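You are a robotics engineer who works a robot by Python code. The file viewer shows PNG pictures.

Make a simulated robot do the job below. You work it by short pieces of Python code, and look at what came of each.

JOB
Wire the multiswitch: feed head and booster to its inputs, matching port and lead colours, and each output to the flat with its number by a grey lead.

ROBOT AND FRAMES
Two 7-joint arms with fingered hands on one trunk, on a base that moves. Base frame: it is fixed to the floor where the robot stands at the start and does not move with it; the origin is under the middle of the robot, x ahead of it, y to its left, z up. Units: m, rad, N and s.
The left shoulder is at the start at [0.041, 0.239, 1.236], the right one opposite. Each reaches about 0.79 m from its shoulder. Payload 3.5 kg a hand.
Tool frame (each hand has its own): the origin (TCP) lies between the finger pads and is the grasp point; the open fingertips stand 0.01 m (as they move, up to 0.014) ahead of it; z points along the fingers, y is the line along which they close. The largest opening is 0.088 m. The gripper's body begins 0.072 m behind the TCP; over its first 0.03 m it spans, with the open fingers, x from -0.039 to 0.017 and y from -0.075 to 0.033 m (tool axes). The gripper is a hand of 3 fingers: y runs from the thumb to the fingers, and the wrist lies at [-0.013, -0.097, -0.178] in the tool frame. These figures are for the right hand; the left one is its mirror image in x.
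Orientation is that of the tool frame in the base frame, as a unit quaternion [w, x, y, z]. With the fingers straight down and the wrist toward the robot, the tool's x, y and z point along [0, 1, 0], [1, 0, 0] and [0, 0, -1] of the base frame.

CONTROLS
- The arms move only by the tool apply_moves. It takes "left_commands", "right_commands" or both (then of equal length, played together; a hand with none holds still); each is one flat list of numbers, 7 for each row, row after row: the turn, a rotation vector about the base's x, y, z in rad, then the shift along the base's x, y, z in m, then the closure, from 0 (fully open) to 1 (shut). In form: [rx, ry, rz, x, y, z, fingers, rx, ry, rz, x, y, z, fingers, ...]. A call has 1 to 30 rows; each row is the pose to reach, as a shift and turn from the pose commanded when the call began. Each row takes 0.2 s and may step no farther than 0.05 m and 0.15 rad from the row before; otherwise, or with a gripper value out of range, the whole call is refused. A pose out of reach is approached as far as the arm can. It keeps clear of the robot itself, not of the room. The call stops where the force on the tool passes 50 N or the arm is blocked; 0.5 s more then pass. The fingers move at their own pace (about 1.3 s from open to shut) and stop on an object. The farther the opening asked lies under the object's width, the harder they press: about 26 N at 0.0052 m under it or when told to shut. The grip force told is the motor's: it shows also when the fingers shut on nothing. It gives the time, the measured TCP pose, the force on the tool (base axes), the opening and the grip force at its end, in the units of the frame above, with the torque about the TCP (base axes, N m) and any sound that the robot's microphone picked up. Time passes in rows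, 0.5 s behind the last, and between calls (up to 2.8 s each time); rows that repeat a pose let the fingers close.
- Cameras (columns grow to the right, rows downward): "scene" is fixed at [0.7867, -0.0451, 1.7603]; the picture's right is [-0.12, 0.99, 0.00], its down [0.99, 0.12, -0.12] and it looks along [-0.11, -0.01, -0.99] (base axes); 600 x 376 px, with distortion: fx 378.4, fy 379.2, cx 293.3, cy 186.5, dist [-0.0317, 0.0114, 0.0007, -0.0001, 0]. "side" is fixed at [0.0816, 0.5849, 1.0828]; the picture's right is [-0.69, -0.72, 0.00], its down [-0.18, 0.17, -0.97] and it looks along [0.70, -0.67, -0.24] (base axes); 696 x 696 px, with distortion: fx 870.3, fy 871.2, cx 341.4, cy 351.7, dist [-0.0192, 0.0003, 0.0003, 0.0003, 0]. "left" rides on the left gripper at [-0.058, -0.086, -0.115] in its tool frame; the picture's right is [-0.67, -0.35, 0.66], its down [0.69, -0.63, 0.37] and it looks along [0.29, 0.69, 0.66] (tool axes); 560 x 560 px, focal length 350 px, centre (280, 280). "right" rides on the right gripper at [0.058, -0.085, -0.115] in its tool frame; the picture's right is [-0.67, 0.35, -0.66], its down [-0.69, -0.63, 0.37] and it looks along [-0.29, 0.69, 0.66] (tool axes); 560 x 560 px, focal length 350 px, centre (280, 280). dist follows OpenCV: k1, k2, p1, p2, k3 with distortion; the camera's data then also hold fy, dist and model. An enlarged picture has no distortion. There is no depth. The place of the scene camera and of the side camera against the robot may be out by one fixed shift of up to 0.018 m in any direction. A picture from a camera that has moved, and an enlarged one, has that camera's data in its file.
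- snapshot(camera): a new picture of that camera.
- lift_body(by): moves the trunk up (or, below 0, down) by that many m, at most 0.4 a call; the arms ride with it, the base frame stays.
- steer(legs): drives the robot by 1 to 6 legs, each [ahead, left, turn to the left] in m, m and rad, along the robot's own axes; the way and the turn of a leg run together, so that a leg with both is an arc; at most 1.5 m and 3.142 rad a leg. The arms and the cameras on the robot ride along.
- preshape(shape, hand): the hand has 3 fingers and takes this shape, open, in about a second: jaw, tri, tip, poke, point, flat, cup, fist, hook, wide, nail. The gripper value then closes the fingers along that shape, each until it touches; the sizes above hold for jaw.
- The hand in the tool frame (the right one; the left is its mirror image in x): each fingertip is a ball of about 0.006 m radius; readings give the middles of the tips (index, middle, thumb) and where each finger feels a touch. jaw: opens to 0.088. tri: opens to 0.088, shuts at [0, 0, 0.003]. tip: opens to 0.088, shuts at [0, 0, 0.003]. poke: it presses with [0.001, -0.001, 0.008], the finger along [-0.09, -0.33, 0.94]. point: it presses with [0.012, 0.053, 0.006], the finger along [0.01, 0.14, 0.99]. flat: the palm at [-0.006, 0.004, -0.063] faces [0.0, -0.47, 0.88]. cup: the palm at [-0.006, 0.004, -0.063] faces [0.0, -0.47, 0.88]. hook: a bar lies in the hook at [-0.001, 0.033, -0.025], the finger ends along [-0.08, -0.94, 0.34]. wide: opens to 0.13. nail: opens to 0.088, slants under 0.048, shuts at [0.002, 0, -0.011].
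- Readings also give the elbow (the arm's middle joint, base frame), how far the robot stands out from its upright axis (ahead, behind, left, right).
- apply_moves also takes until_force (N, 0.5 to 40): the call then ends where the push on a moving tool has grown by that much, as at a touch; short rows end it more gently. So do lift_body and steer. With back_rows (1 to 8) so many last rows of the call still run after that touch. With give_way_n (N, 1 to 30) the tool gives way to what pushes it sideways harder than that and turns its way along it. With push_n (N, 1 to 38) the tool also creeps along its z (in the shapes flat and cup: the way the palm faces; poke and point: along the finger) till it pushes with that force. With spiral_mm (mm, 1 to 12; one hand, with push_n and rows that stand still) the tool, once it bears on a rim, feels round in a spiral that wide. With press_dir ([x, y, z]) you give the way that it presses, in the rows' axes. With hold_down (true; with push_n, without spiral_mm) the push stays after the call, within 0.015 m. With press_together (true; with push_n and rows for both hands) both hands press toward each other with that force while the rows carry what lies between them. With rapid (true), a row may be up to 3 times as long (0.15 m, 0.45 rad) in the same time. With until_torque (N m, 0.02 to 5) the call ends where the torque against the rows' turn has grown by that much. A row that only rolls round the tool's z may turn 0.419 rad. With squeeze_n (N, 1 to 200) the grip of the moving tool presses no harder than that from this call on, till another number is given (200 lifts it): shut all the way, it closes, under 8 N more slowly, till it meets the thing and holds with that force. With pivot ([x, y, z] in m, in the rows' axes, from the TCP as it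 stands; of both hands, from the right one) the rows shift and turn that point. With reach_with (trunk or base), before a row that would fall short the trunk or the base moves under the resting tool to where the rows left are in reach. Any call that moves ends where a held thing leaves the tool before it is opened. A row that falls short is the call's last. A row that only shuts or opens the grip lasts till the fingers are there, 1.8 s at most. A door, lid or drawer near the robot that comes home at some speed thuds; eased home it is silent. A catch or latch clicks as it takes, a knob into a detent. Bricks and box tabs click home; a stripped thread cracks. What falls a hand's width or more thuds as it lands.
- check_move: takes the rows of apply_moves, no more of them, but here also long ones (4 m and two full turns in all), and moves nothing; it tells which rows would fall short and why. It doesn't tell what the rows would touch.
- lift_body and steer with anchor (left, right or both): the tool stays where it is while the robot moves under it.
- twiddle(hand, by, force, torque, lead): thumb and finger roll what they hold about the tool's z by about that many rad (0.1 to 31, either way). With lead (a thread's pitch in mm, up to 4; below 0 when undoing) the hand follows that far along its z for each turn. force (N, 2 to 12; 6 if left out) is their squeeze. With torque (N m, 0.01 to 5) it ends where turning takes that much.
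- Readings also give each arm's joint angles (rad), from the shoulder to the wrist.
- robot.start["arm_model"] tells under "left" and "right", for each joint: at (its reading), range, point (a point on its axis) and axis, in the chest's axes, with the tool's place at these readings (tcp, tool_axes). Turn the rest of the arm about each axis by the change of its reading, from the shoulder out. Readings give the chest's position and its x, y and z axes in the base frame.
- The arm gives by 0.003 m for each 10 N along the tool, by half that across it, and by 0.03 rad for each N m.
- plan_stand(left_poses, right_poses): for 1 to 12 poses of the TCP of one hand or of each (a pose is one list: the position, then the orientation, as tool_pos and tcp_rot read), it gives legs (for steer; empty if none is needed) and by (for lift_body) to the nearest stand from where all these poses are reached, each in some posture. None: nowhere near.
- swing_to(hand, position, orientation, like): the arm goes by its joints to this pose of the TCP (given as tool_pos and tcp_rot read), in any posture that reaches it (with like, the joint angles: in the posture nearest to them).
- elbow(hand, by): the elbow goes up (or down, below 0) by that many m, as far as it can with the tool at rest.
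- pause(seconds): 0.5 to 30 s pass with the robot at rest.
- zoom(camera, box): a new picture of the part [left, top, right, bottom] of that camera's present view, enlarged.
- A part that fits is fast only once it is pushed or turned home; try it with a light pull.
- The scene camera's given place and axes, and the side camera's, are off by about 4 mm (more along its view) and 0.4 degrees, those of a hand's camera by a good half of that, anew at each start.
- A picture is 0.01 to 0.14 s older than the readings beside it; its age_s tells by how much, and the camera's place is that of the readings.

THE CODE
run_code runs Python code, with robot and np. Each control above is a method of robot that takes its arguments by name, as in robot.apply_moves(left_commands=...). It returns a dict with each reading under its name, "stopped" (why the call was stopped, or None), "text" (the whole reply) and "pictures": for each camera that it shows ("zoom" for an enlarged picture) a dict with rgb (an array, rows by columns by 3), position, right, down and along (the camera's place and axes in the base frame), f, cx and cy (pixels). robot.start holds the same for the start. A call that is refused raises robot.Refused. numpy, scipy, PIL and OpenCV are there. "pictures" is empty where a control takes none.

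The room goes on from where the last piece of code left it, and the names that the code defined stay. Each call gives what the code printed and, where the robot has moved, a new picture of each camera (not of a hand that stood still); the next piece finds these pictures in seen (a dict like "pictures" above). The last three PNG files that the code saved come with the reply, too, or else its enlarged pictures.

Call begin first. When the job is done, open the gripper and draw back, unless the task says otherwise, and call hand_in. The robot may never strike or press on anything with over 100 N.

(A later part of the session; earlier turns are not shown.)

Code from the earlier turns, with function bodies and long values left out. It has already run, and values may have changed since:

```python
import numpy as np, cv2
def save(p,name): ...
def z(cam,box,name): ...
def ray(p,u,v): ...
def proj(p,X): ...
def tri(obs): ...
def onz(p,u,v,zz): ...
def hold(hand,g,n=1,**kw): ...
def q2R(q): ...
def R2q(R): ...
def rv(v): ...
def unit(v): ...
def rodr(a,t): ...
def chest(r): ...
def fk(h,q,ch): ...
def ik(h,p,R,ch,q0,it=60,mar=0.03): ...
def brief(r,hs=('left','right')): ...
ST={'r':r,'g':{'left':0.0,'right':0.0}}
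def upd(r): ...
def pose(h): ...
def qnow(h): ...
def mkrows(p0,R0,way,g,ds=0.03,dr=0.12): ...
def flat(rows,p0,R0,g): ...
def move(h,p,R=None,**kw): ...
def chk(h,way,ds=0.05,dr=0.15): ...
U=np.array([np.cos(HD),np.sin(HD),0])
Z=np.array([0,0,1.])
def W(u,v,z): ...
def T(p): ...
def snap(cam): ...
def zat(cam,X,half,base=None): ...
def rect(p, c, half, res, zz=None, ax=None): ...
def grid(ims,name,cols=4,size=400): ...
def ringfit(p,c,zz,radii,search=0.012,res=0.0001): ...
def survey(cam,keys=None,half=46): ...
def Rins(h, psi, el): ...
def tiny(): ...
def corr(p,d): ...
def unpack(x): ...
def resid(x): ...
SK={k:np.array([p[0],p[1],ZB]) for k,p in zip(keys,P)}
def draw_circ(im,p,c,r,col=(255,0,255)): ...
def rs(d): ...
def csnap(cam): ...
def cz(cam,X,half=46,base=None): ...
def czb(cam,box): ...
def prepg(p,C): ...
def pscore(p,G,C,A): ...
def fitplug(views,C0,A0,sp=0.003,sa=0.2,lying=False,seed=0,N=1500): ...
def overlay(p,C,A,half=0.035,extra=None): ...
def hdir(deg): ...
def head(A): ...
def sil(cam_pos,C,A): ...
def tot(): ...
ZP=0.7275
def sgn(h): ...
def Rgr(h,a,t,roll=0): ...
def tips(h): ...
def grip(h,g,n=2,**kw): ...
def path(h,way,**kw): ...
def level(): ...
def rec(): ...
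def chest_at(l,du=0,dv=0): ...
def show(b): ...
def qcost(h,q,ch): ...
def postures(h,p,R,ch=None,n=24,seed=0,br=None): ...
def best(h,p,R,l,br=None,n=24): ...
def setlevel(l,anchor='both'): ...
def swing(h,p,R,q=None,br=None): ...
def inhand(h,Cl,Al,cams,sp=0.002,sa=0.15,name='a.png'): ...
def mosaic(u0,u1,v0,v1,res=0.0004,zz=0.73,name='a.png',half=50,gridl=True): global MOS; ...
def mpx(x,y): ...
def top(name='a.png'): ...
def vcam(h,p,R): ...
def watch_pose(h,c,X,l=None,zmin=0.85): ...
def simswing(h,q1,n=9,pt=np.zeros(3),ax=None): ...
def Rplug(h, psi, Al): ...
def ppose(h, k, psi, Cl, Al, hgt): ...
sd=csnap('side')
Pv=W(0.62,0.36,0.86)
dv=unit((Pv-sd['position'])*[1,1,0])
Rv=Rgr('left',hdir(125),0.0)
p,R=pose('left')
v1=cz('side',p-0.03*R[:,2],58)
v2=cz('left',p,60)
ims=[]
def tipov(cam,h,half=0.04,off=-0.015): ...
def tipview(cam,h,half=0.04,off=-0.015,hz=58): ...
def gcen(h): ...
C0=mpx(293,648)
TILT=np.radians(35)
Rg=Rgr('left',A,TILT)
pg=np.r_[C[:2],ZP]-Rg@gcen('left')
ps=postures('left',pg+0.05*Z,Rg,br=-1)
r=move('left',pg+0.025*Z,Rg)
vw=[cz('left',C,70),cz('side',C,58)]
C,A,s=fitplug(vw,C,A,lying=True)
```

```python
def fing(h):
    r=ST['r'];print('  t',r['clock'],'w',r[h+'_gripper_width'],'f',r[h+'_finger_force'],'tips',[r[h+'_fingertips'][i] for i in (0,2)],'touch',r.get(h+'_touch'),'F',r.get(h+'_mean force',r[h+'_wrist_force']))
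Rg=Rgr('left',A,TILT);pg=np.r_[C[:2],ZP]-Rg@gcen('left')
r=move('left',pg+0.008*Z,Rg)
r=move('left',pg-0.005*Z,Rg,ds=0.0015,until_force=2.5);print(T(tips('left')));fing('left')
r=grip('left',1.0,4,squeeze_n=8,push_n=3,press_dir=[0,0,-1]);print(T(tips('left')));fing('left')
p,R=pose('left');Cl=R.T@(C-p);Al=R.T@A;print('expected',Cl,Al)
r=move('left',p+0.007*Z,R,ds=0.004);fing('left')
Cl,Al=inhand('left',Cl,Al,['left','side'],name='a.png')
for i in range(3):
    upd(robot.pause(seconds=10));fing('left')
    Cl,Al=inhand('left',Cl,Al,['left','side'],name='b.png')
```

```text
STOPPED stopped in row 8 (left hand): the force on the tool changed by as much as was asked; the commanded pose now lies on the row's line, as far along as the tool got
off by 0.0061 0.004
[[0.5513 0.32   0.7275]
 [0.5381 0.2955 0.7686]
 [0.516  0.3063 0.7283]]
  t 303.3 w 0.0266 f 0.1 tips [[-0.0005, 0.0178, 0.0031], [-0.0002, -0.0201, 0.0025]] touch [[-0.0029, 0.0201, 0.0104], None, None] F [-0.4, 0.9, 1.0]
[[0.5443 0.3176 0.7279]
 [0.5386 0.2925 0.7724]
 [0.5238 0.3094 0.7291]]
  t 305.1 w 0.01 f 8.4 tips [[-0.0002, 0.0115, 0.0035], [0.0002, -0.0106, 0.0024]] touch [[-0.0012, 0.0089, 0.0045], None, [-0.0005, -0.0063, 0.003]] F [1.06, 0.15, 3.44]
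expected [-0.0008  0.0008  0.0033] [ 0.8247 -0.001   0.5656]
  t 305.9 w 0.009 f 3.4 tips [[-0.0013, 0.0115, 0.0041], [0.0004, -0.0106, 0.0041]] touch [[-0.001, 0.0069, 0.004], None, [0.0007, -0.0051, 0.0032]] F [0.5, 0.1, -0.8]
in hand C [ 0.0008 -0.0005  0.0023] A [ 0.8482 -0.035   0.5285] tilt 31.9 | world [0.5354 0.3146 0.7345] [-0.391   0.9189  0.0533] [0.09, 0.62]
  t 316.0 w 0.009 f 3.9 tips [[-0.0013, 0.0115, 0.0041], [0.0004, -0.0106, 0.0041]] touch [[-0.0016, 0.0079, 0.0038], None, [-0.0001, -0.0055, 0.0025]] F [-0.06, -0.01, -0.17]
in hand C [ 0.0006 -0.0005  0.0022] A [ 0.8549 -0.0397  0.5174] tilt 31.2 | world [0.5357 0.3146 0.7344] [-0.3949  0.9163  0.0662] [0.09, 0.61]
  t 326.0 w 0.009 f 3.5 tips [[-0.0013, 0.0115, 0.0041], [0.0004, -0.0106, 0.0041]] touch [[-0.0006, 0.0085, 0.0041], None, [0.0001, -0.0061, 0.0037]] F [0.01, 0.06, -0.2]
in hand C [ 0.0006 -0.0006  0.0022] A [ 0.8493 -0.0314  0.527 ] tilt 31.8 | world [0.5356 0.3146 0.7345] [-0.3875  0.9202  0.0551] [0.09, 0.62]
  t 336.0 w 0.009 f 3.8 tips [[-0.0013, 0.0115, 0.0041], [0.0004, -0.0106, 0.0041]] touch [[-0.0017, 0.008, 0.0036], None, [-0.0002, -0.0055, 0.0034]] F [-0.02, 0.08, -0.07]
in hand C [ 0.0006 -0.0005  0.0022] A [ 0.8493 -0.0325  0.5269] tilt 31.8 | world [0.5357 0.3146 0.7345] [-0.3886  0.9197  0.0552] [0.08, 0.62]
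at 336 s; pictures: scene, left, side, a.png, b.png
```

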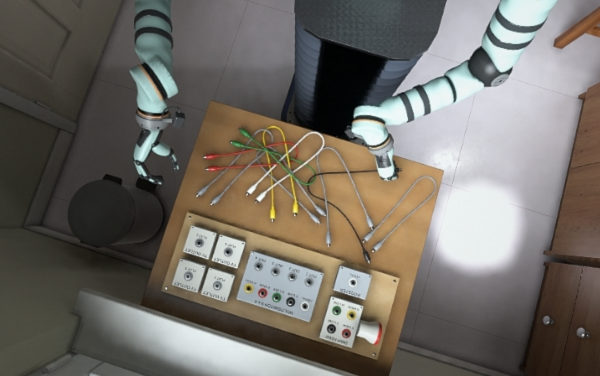

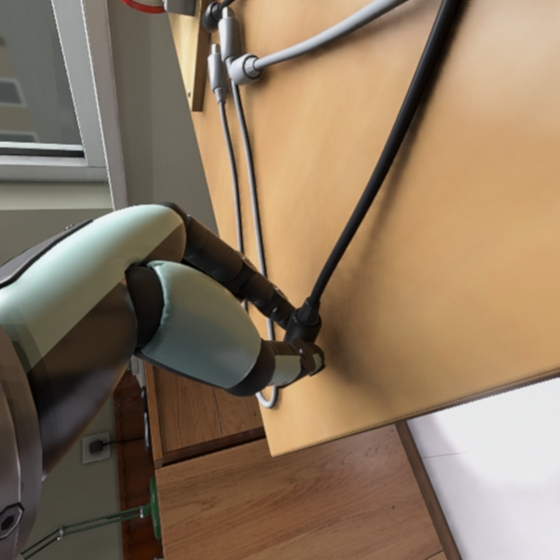

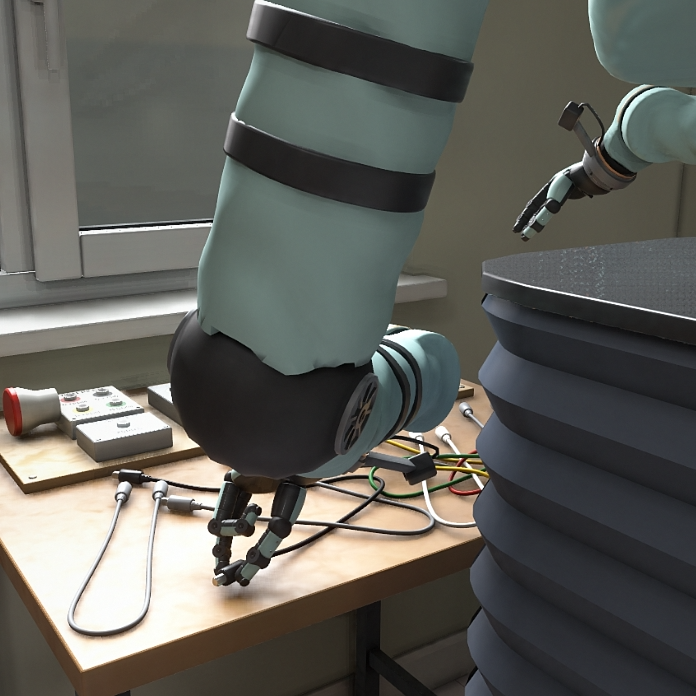

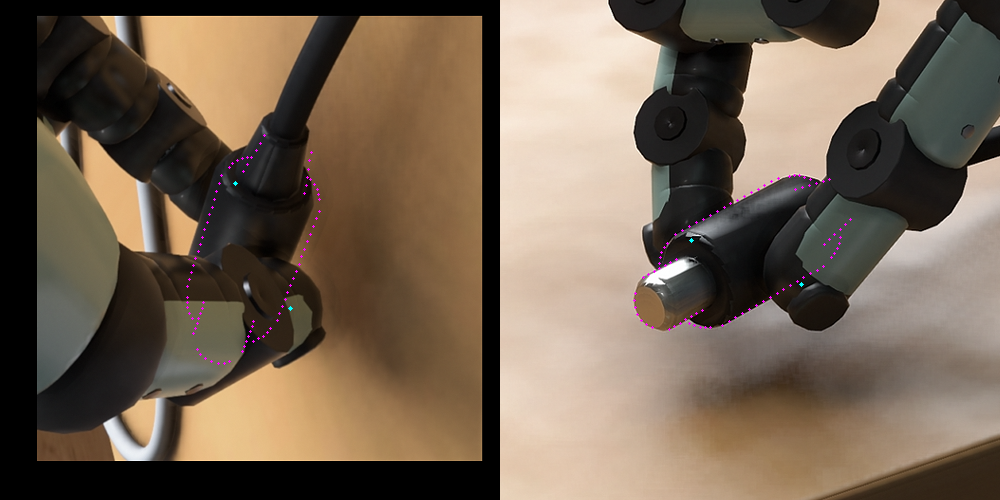

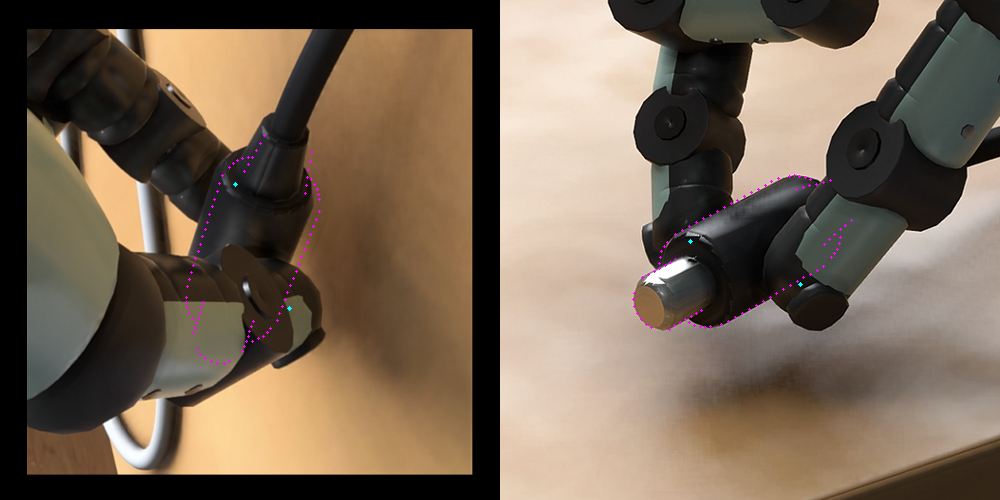

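```python
ims=[]
for f in [12,18,26]:
    r=grip('left',1.0,5,squeeze_n=f);fing('left')
    upd(robot.pause(seconds=8));fing('left')
    p,R=pose('left');ims+=[overlay(cz(c,p+R@Cl,58),p+R@Cl,R@Al,0.025,tips('left')) for c in('left','side')]
grid(ims[0::2]+ims[1::2],'a.png',3,450)
```

```text
t 337.1 w 0.0095 f 6.2 tips [[-0.0002, 0.0127, 0.0032], [-0.0004, -0.0101, 0.0012]] touch [[0.0004, 0.007, 0.0046], None, [-0.0004, -0.005, 0.0016]] F [-0.3, 0.24, -0.14]
  t 345.1 w 0.0098 f 5.3 tips [[-0.0001, 0.0107, 0.0031], [-0.0004, -0.0101, 0.0012]] touch [[0.0005, 0.0075, 0.0025], None, [0.0002, -0.0055, 0.002]] F [-0.06, 0.06, -0.15]
  t 346.2 w 0.01 f 7.8 tips [[-0.0001, 0.0107, 0.0031], [0.0006, -0.0103, 0.0016]] touch [[0.0001, 0.0066, 0.0037], None, [0.0002, -0.0063, 0.002]] F [-0.06, -0.18, -0.08]
  t 354.2 w 0.0089 f 8.2 tips [[-0.0001, 0.0107, 0.0031], [0.0, -0.0097, 0.0017]] touch [[-0.0004, 0.0066, 0.0035], None, [-0.0001, -0.006, 0.0014]] F [-0.03, 0.01, -0.09]
  t 355.3 w 0.0091 f 11.7 tips [[-0.0023, 0.0105, 0.0028], [-0.0006, -0.0099, 0.0024]] touch [[-0.002, 0.0078, 0.003], None, [-0.0013, -0.0065, 0.0017]] F [0.33, 0.08, -0.05]
  t 363.3 w 0.0082 f 11.3 tips [[0.0002, 0.0103, 0.0029], [0.0, -0.01, 0.0014]] touch [[-0.0006, 0.0086, 0.0026], None, [0.0001, -0.0058, 0.0017]] F [0.03, -0.01, -0.21]
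at 363 s; pictures: scene, side, a.png
```

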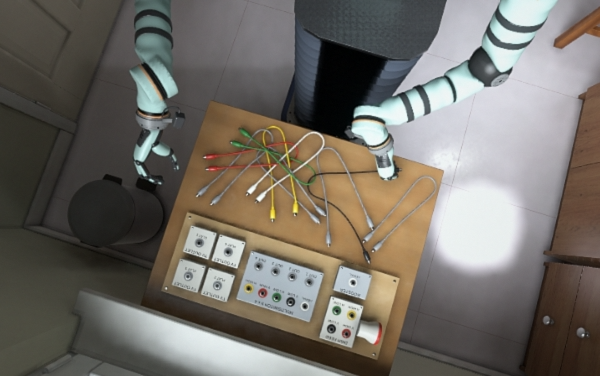

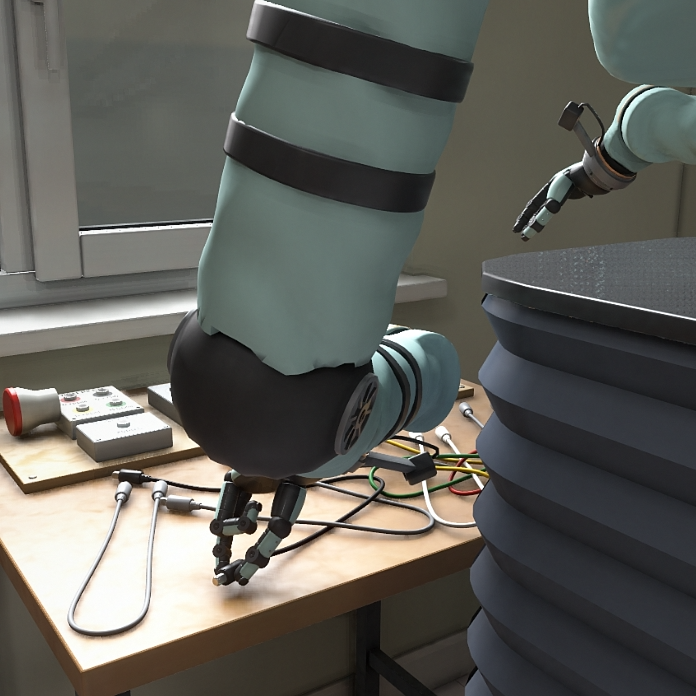

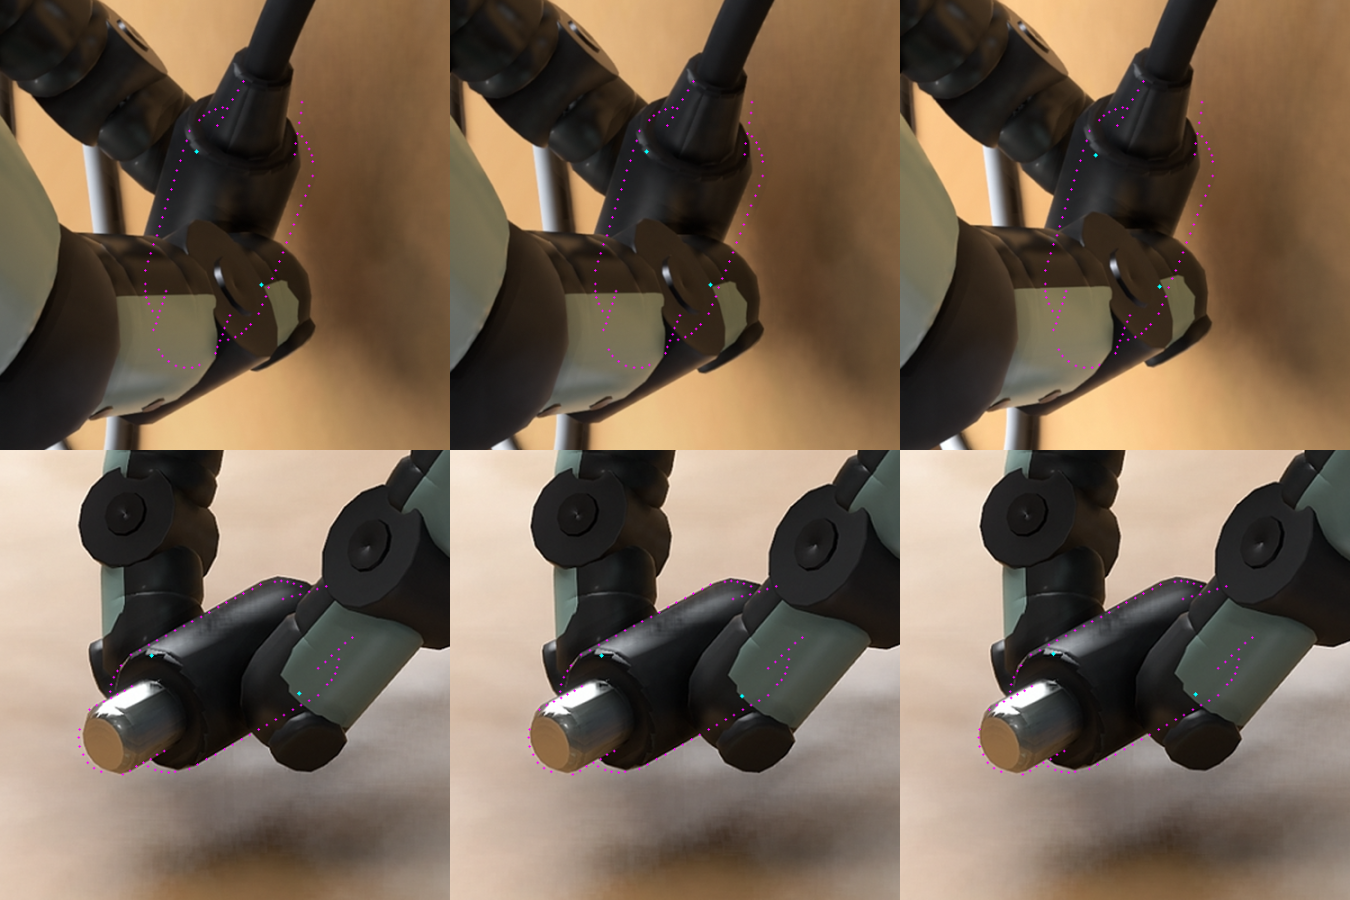

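```python
r=grip('left',1.0,5,squeeze_n=36);fing('left')
upd(robot.pause(seconds=4));fing('left')
p,R=pose('left')
ims=[overlay(cz('left',p+R@Cl,58),p+R@Cl,R@Al,0.025,tips('left'))]
r=path('left',[(p+0.04*Z+0.01*U,R),(W(0.66,0.36,0.79),rv(-Z*0.5)@R),(W(0.76,0.35,0.80),rv(-Z*0.9)@R)],ds=0.015,dr=0.07);fing('left');brief(r,['left'])
p,R=pose('left')
ims+=[overlay(cz('left',p+R@Cl,58),p+R@Cl,R@Al,0.025,tips('left'))]
grid(ims,'b.png',2,450);top()
```

```text
t 364.4 w 0.008 f 12.2 tips [[0.0002, 0.0103, 0.0029], [0.0, -0.01, 0.0014]] touch [[0.0001, 0.0066, 0.003], None, [-0.0003, -0.0055, 0.0027]] F [-0.16, 0.01, -0.32]
  t 368.4 w 0.008 f 11.7 tips [[0.0002, 0.0103, 0.0029], [0.0, -0.01, 0.0014]] touch [[0.0, 0.0072, 0.0033], None, [0.0001, -0.006, 0.0023]] F [0.02, -0.09, -0.05]
  t 372.7 w 0.0074 f 11.4 tips [[-0.0002, 0.0098, 0.0033], [-0.0023, -0.0107, 0.0031]] touch [[-0.0008, 0.0071, 0.0024], None, [-0.0008, -0.0054, 0.0037]] F [-0.5, 0.0, -0.1]
stopped: None | base [0.218, 0.0637, -0.185] chest [0.2053, 0.0722, 1.2566] out [0.58, 0.261, 0.452, 0.52]
  left [0.8108, 0.2079, 0.7993] [-0.13, 0.866, 0.399, 0.272] F [-0.5, 0.0, -0.1] w 0.0074 11.4 elbow [0.5244, 0.4048, 1.0887] q [0.777, 0.698, -1.243, 1.351, 0.321, -0.991, 0.949]
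at 373 s; pictures: scene, left, side, b.png, a.png
```

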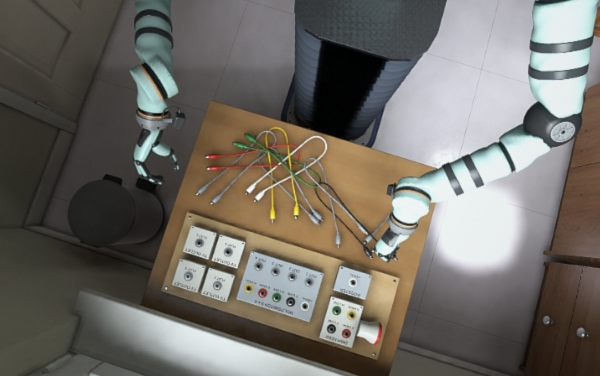

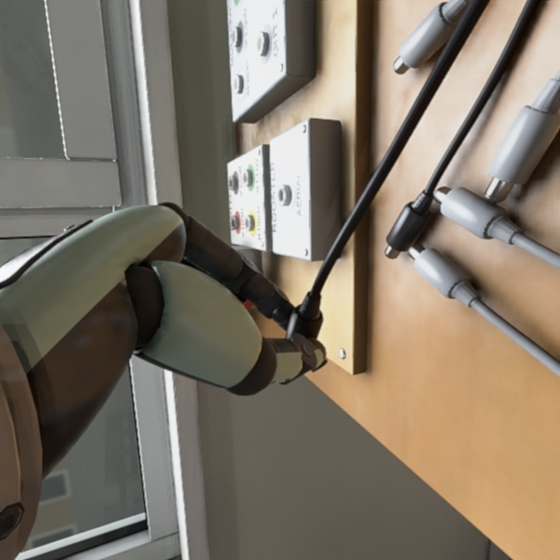

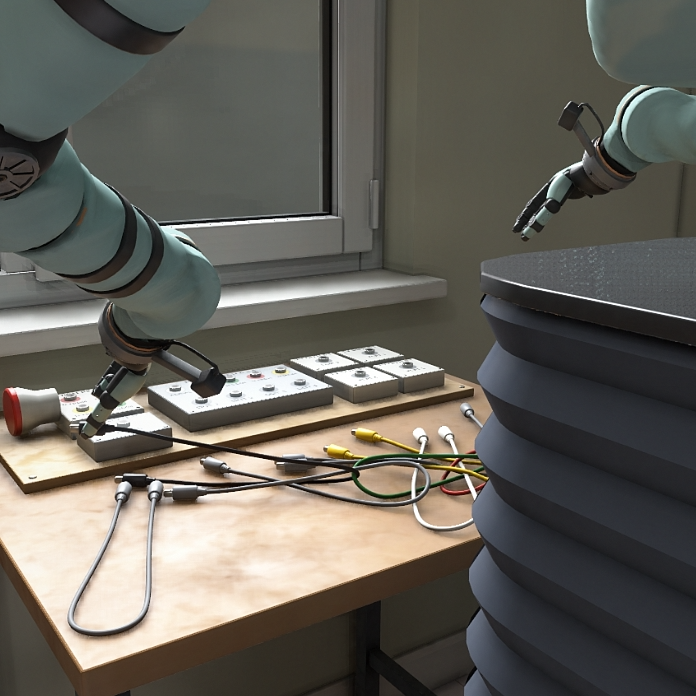

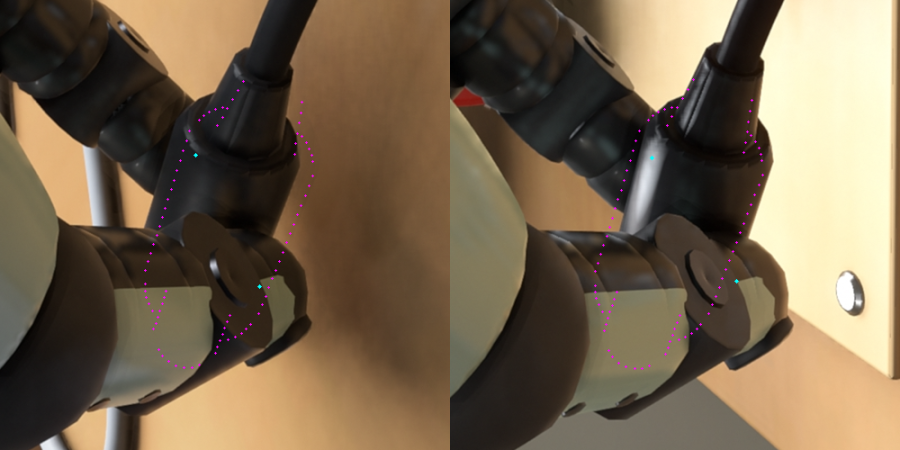

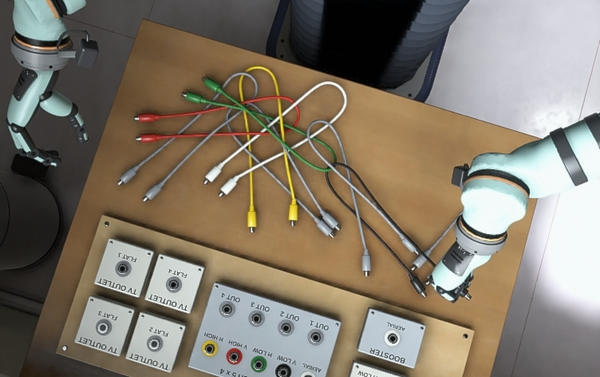

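```python
mosaic(0.48,0.84,-0.21,0.36,0.00038,name='a.png')
save(cz('side',W(0.64,0.11,0.735),110),'b.png')
```

```text
at 374 s; pictures: a.png, b.png
```

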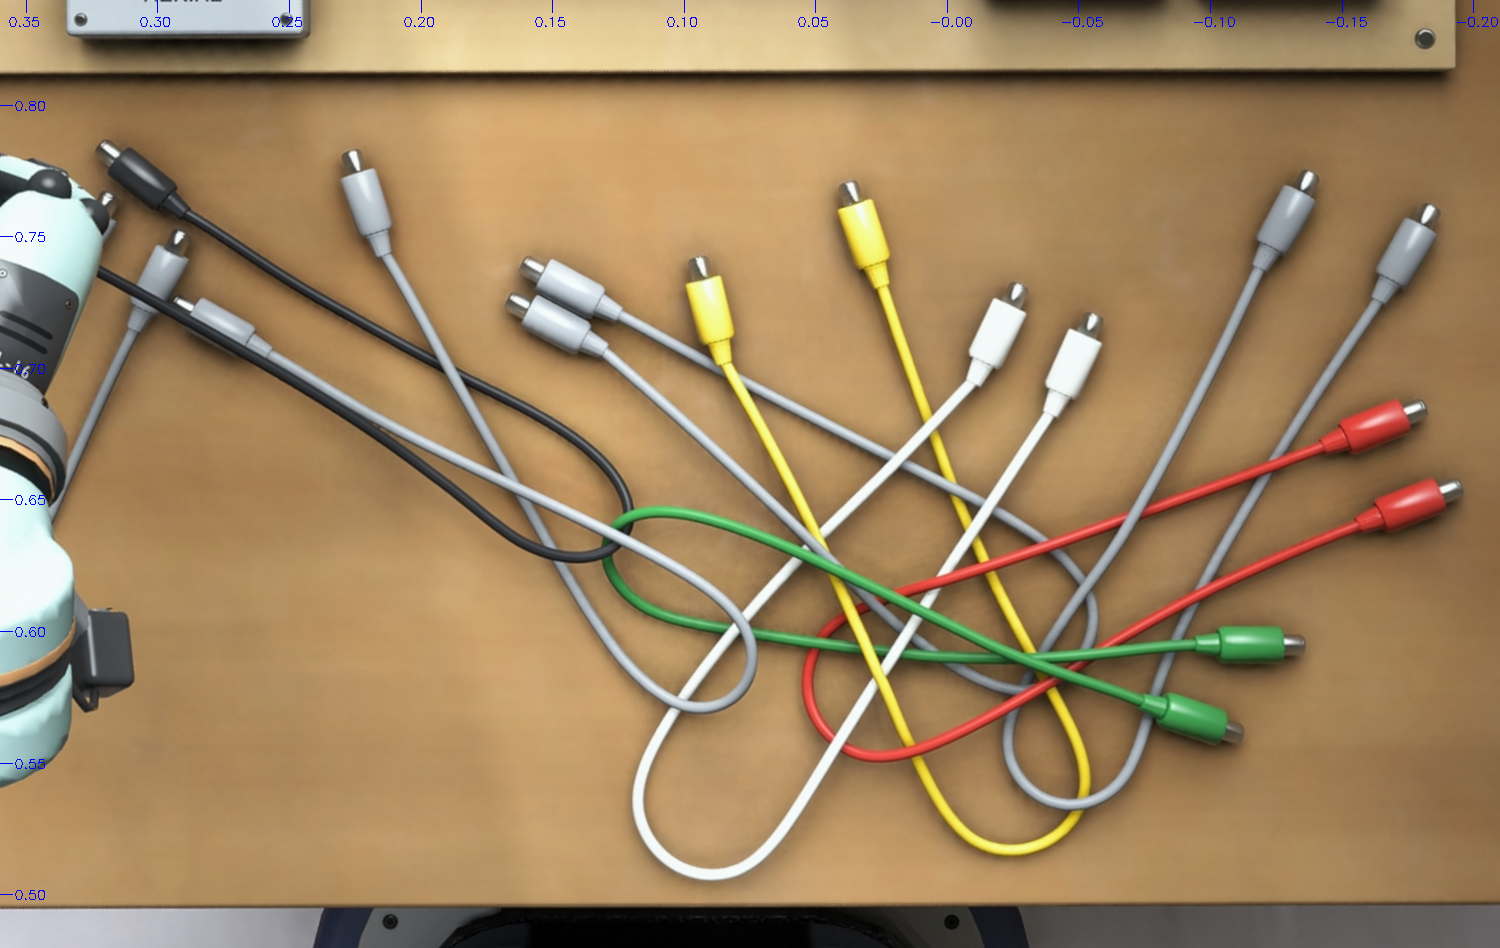

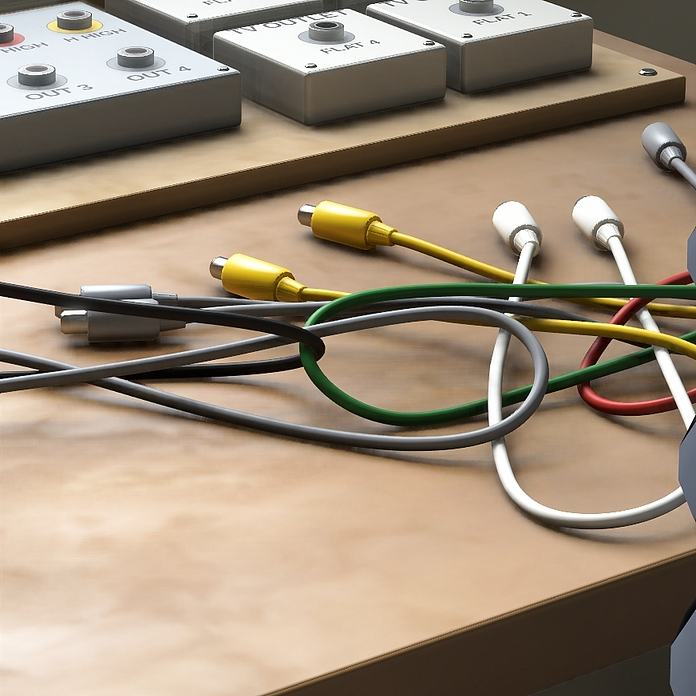

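```python
p,R=pose('left')
r=path('left',[(W(0.74,0.30,0.90),R),(W(0.74,0.28,0.99),R)],ds=0.012);fing('left');brief(r,['left'])
p,R=pose('left')
ims=[overlay(cz('left',p+R@Cl,58),p+R@Cl,R@Al,0.025,tips('left'))]
grid(ims,'b.png',1,450);top()
```

```text
off by 0.004 0.005
  t 378.1 w 0.0079 f 11.8 tips [[-0.0019, 0.0115, 0.003], [-0.0011, -0.0102, 0.0018]] touch [[-0.0004, 0.0071, 0.0029], None, [-0.0011, -0.0061, 0.0023]] F [-0.4, -0.2, 0.5]
stopped: None | base [0.218, 0.0637, -0.185] chest [0.2049, 0.0722, 1.2571] out [0.567, 0.261, 0.461, 0.52]
  left [0.7759, 0.141, 0.993] [-0.128, 0.866, 0.4, 0.271] F [-0.4, -0.2, 0.5] w 0.0079 11.8 elbow [0.5594, 0.4101, 1.1499] q [0.962, 0.789, -1.045, 1.876, 0.855, -1.677, 1.018]
at 378 s; pictures: scene, left, side, b.png, a.png
```

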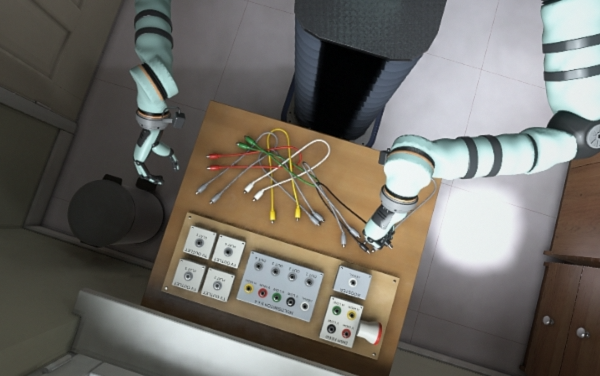

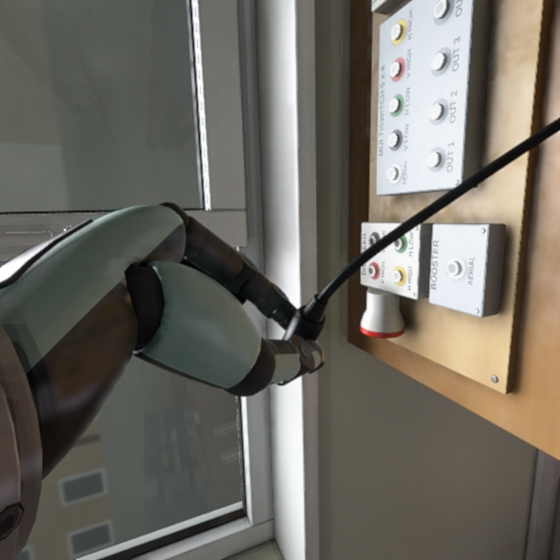

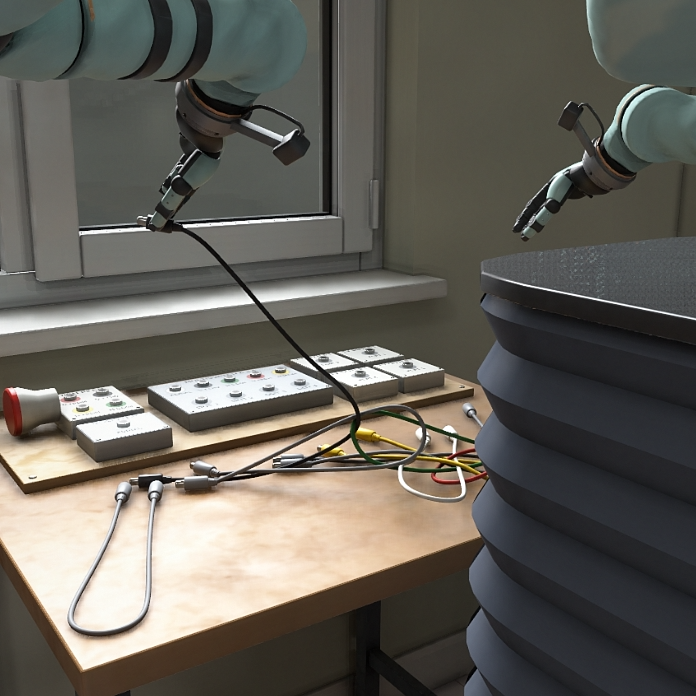

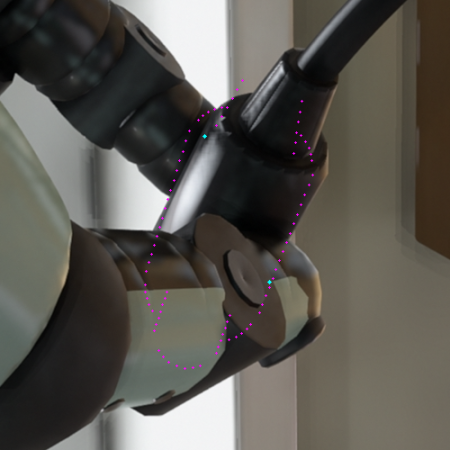

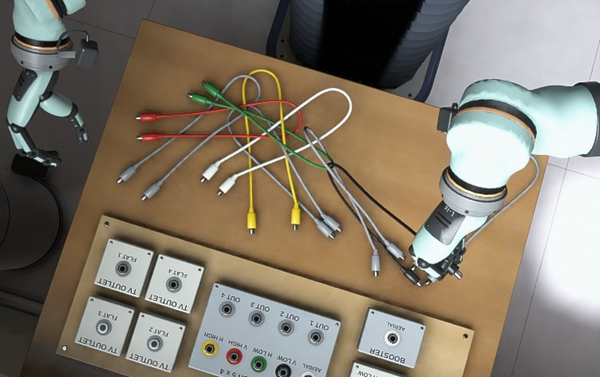

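```python
p,R=pose('left')
a_=R@Al;Rup=rv(unit(np.cross(a_,Z))*0.45)@R
r=path('left',[(W(0.72,0.20,1.09),Rup)],ds=0.012,dr=0.06);fing('left');brief(r,['left'])
p,R=pose('left')
ims=[overlay(cz('left',p+R@Cl,58),p+R@Cl,R@Al,0.025,tips('left'))]
grid(ims,'b.png',1,450);save(cz('side',W(0.66,0.14,0.80),170),'a.png')
```

```text
t 384.9 w 0.0079 f 11.8 tips [[-0.0019, 0.0115, 0.003], [-0.0011, -0.0102, 0.0018]] touch [[-0.0014, 0.0083, 0.0029], None, [-0.0007, -0.0056, 0.004]] F [0.2, -0.5, 0.4]
stopped: None | base [0.218, 0.0637, -0.187] chest [0.2055, 0.0708, 1.2559] out [0.567, 0.261, 0.348, 0.52]
  left [0.7468, 0.0663, 1.0875] [-0.219, 0.786, 0.357, 0.454] F [0.2, -0.5, 0.4] w 0.0079 11.8 elbow [0.5823, 0.3005, 1.1444] q [1.117, 0.452, -1.086, 1.861, 0.923, -2.429, 1.176]
at 385 s; pictures: scene, left, side, b.png, a.png
```

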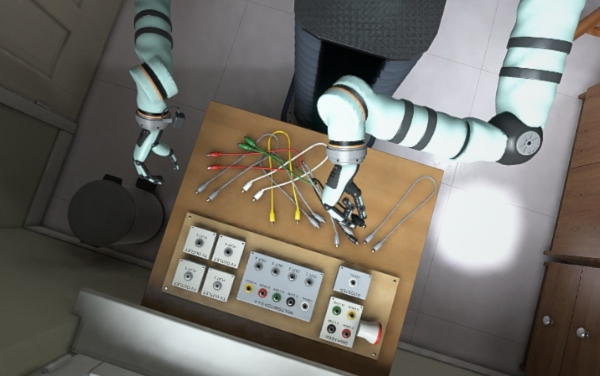

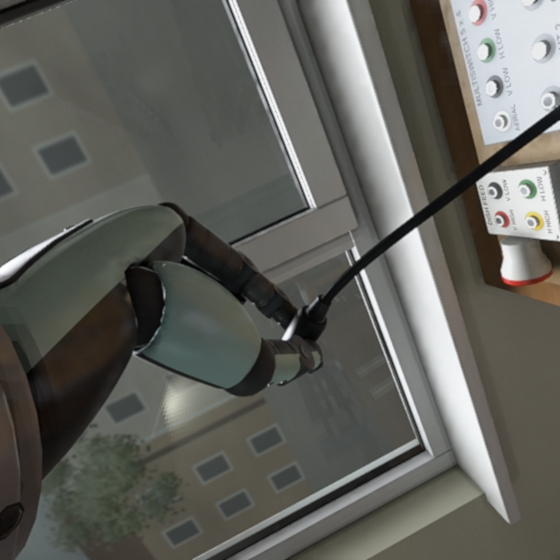

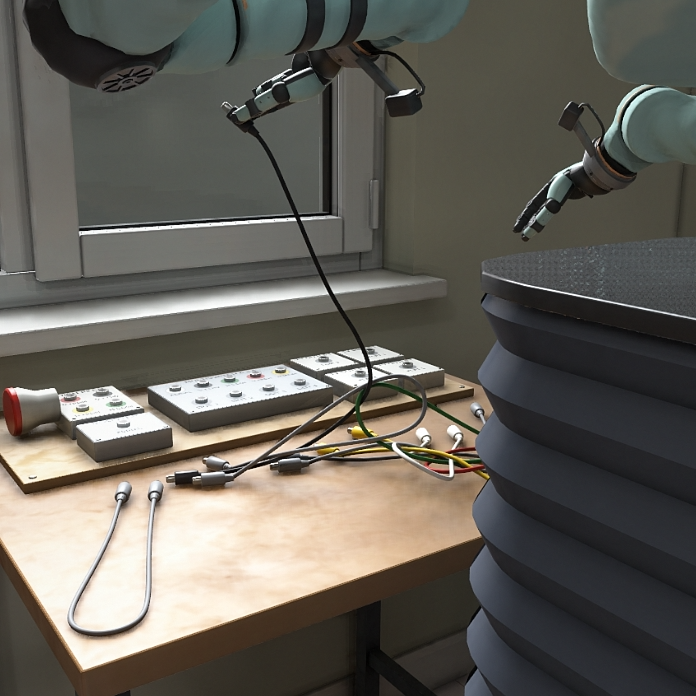

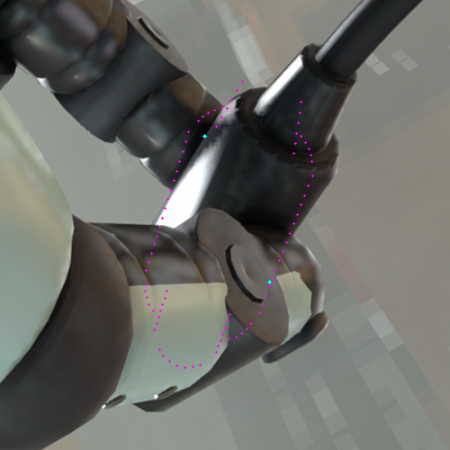

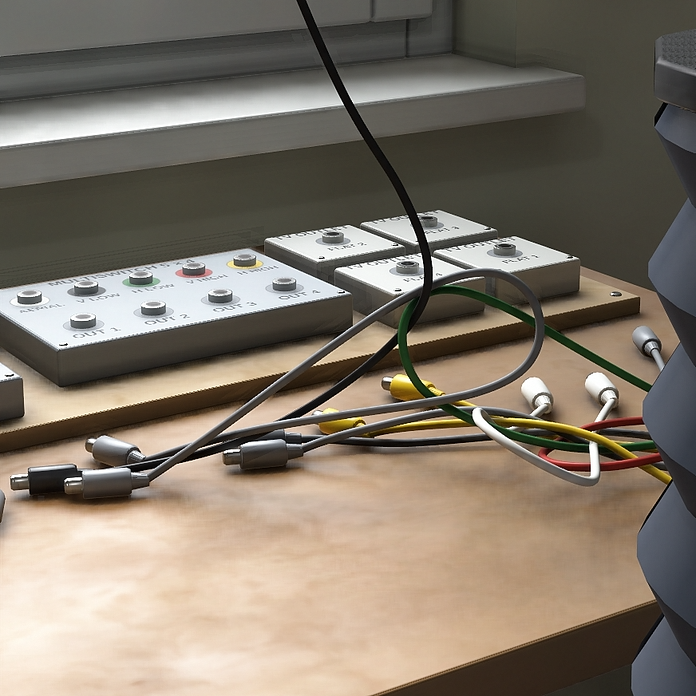

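```python
p,R=pose('left')
r=path('left',[(W(0.72,0.15,1.20),R)],ds=0.012,dr=0.06);fing('left');brief(r,['left'])
save(cz('side',W(0.66,0.14,0.80),170),'a.png')
```

```text
t 391.2 w 0.0074 f 11.6 tips [[-0.0027, 0.01, 0.0042], [-0.0004, -0.01, 0.0021]] touch [[-0.0021, 0.0075, 0.0036], None, [-0.0007, -0.0065, 0.0023]] F [0.4, 0.3, -0.3]
stopped: None | base [0.218, 0.0637, -0.185] chest [0.2055, 0.0705, 1.2554] out [0.567, 0.261, 0.303, 0.52]
  left [0.7357, 0.0186, 1.2005] [-0.219, 0.786, 0.357, 0.454] F [0.4, 0.3, -0.3] w 0.0074 11.6 elbow [0.5815, 0.2235, 1.1687] q [1.243, 0.216, -0.796, 1.765, 1.143, -2.806, 1.164]
at 391 s; pictures: scene, left, side, a.png
```

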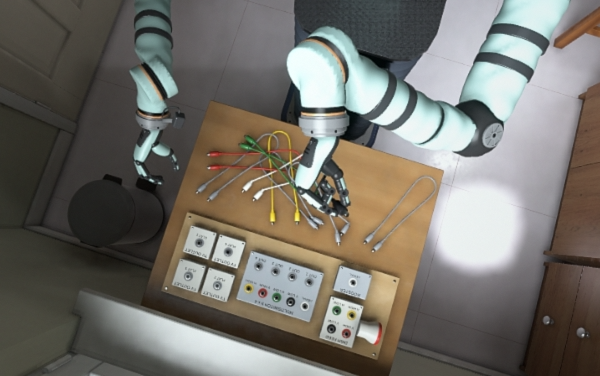

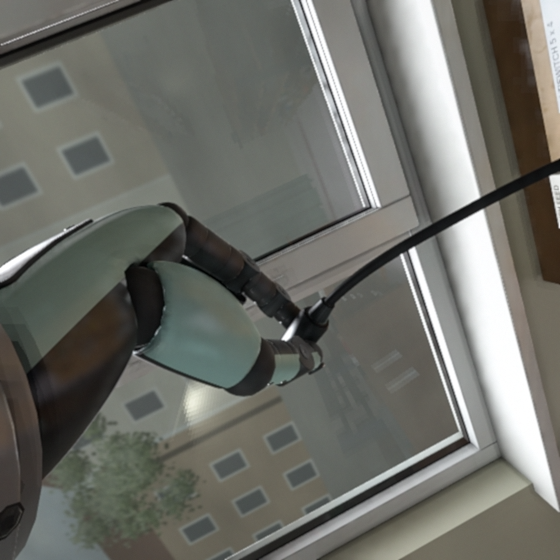

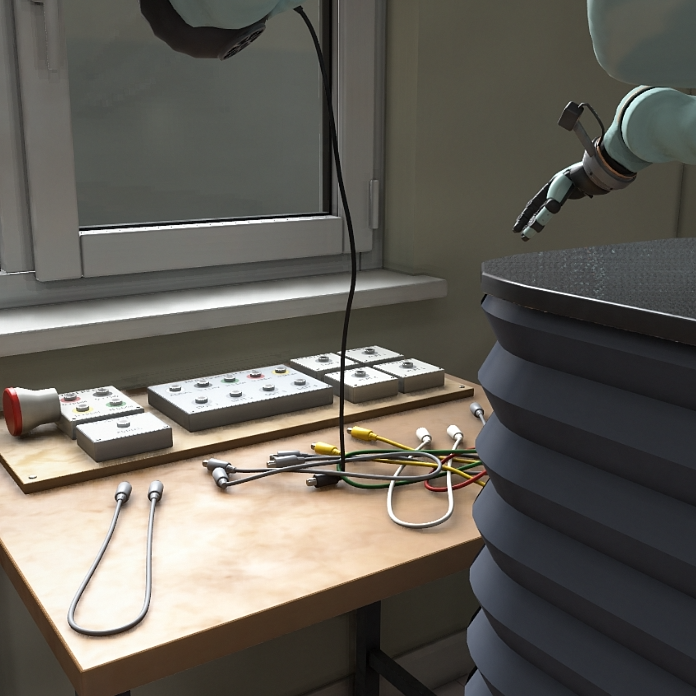

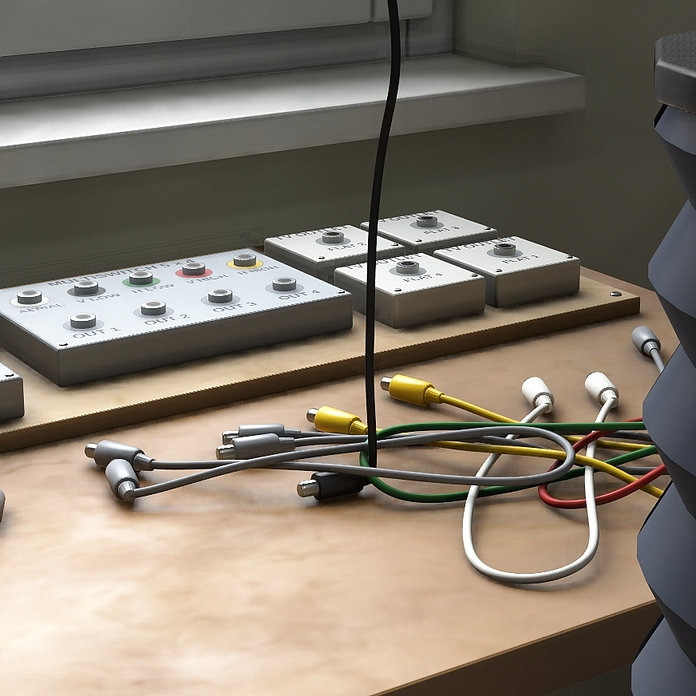

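```python
r=upd(robot.lift_body(by=0.04,anchor='right',until_force=4));print(r['stopped']);fing('left')
a1=cz('side',W(0.66,0.14,0.77),100)
r=upd(robot.lift_body(by=0.045,anchor='right',until_force=4));print(r['stopped']);fing('left');brief(r,['left'])
grid([a1,cz('side',W(0.66,0.14,0.77),100)],'a.png',2,690)
```

```text
None
  t 397.0 w 0.0077 f 11.3 tips [[-0.0029, 0.0106, 0.0045], [-0.0008, -0.0096, 0.0025]] touch [[-0.0021, 0.0068, 0.0034], None, [-0.0013, -0.0066, 0.0037]] F [-1.2, -1.2, -0.1]
None
  t 400.6 w 0.0077 f 11.9 tips [[-0.0029, 0.0106, 0.0045], [-0.0008, -0.0096, 0.0025]] touch [[-0.0017, 0.0068, 0.0025], None, [-0.0007, -0.0061, 0.0033]] F [-0.6, 0.0, -0.3]
stopped: None | base [0.218, 0.0637, -0.185] chest [0.1951, 0.0709, 1.3416] out [0.567, 0.261, 0.308, 0.49]
  left [0.7337, 0.0191, 1.2837] [-0.219, 0.786, 0.357, 0.454] F [-0.6, 0.0, -0.3] w 0.0077 11.9 elbow [0.5288, 0.1884, 1.2006] q [1.035, -0.009, -0.578, 1.717, 0.529, -2.494, 0.6]
at 401 s; pictures: scene, left, side, a.png
```

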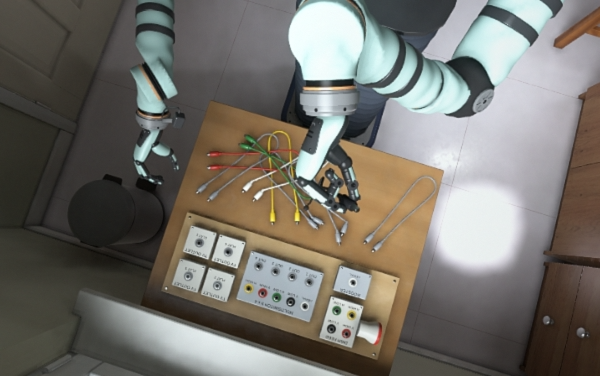

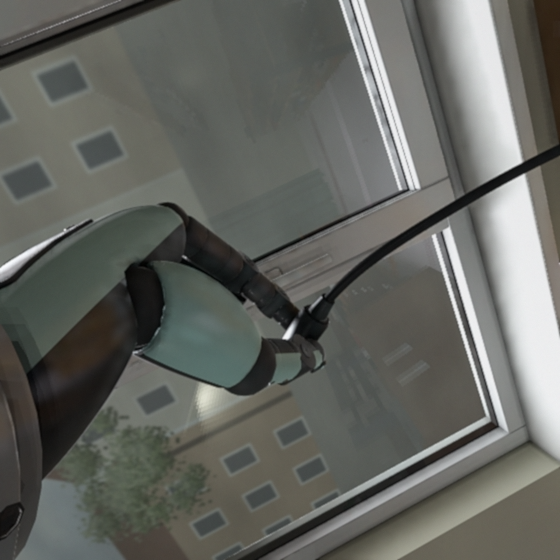

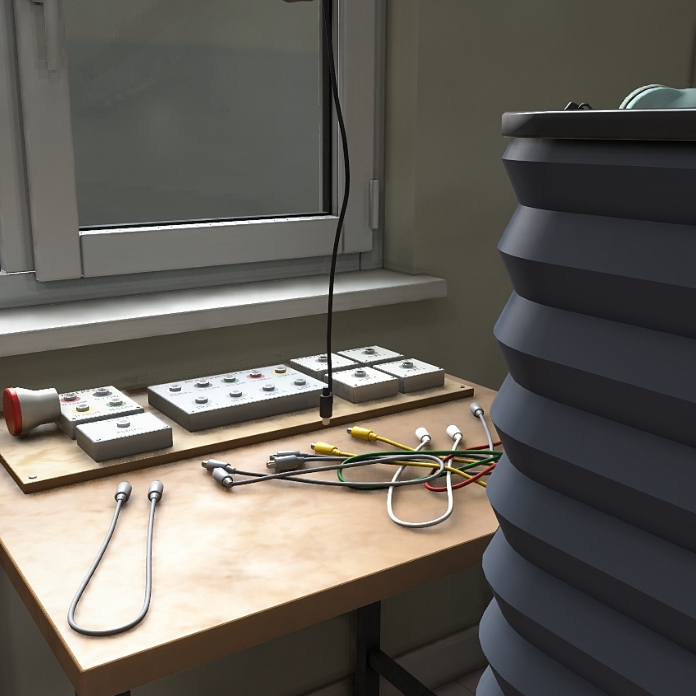

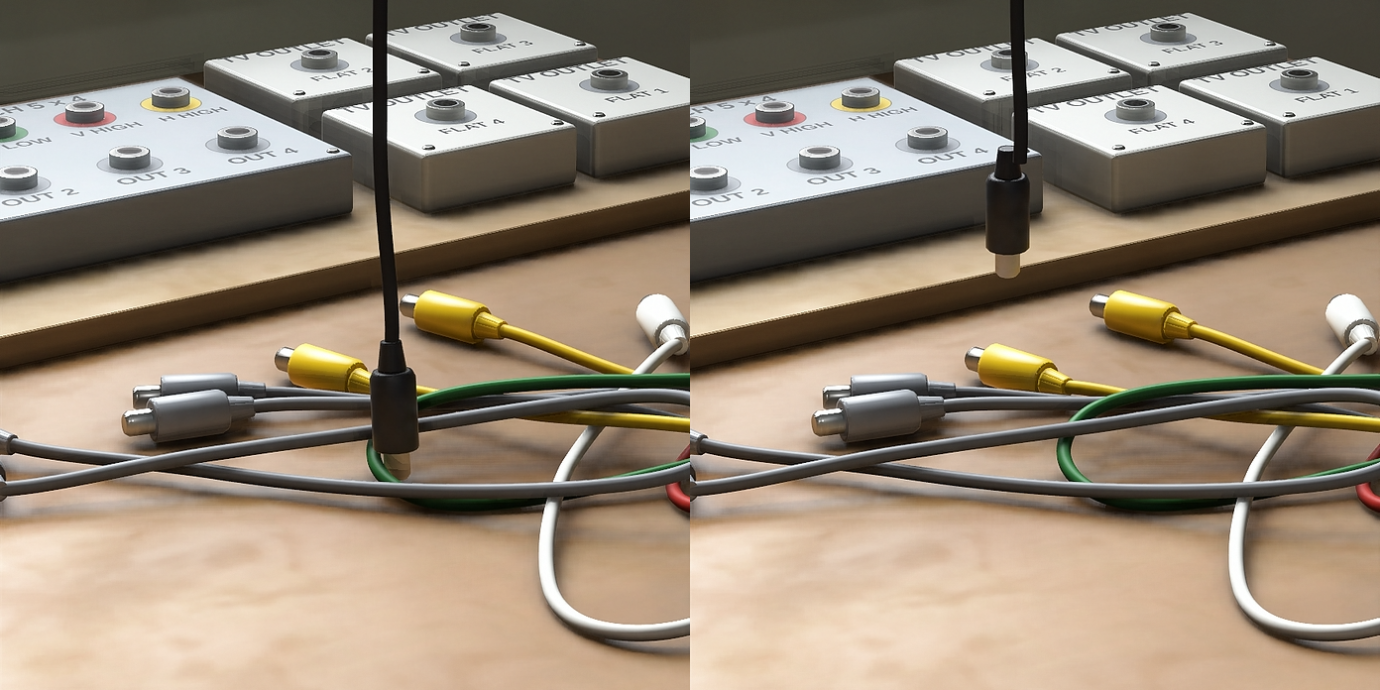

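```python
upd(robot.preshape(shape='tip',hand='right'));r=grip('right',0.62,3);print(r['right_gripper_width'],r['right_fingertips'])
p,R=pose('left');print(T(p),T(R.T))
sd=csnap('side');sc=csnap('scene')
for l in [0.05,0.0]:
    for nm,Rr in [('same',R),('b',Rins('left',-0.6,0.0)),('c',Rgr('left',hdir(40),1.2))]:
        print(l,nm,show(best('left',W(0.76,0.17,1.32),Rr,l,-1)))
    print(l,'right',show(best('right',W(0.72,0.13,0.82),Rins('right',0.9,0.78),l,-1)))
for psi in [0.6,0.9,1.2]:
    print(psi,show(best('right',SK['Mblk']+0.02*Z,Rins('right',psi,0.78),-0.18,-1)))
print(show(best('left',W(0.85,0.25,1.12),R,-0.18,-1)))
```

```text
0.0336 [[-0.0001, 0.0219, 0.0034], [-0.0078, -0.003, -0.0402], [-0.0001, -0.0235, 0.0025]]
[0.7184 0.1507 1.2841] [[ 0.2617  0.4165  0.8706]
 [ 0.865  -0.5014 -0.0201]
 [ 0.4282  0.7583 -0.4915]]
0.05 same 0.03 q=[ 1.8   0.56 -1.22  1.58  1.46 -2.23  1.09] elbow=[0.53 0.37 1.39]
0.05 b 0.15 q=[ 1.62  0.88 -1.42  2.07  0.71 -1.89 -2.37] elbow=[0.51 0.47 1.35]
0.05 c 0.01 q=[ 1.31  0.43 -0.68  1.84  0.88 -2.13  0.4 ] elbow=[0.54 0.38 1.24]
0.05 right 0.17 q=[ 0.45  0.04 -0.81  1.14 -0.32 -0.93  2.49] elbow=[ 0.37 -0.11  1.01]
0.0 same 0.02 q=[ 1.92  0.58 -1.18  1.54  1.56 -2.27  1.05] elbow=[0.53 0.36 1.36]
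0.0 b 0.18 q=[ 1.76  0.93 -1.39  2.09  0.85 -1.88 -2.41] elbow=[0.51 0.47 1.34]
0.0 c 0.00 q=[ 1.52  0.53 -0.73  1.81  1.1  -2.18  0.5 ] elbow=[0.55 0.39 1.25]
0.0 right 0.07 q=[ 0.49  0.13 -0.85  1.39 -0.12 -1.15  2.46] elbow=[ 0.38 -0.14  0.97]
0.6 0.38 q=[ 1.34 -0.03 -0.57  0.73  0.07 -1.29  2.57] elbow=[ 0.56 -0.03  0.91]
0.9 0.03 q=[ 1.34  0.21 -0.87  0.92  0.4  -1.06  2.36] elbow=[ 0.58 -0.1   0.91]
1.2 0.02 q=[ 1.32  0.28 -0.82  0.9   0.64 -0.77  1.82] elbow=[ 0.59 -0.12  0.92]
0.02 q=[ 1.89  0.79 -0.99  1.65  1.38 -2.24  0.86] elbow=[0.6  0.42 1.12]
at 407 s; pictures: scene, right, side
```

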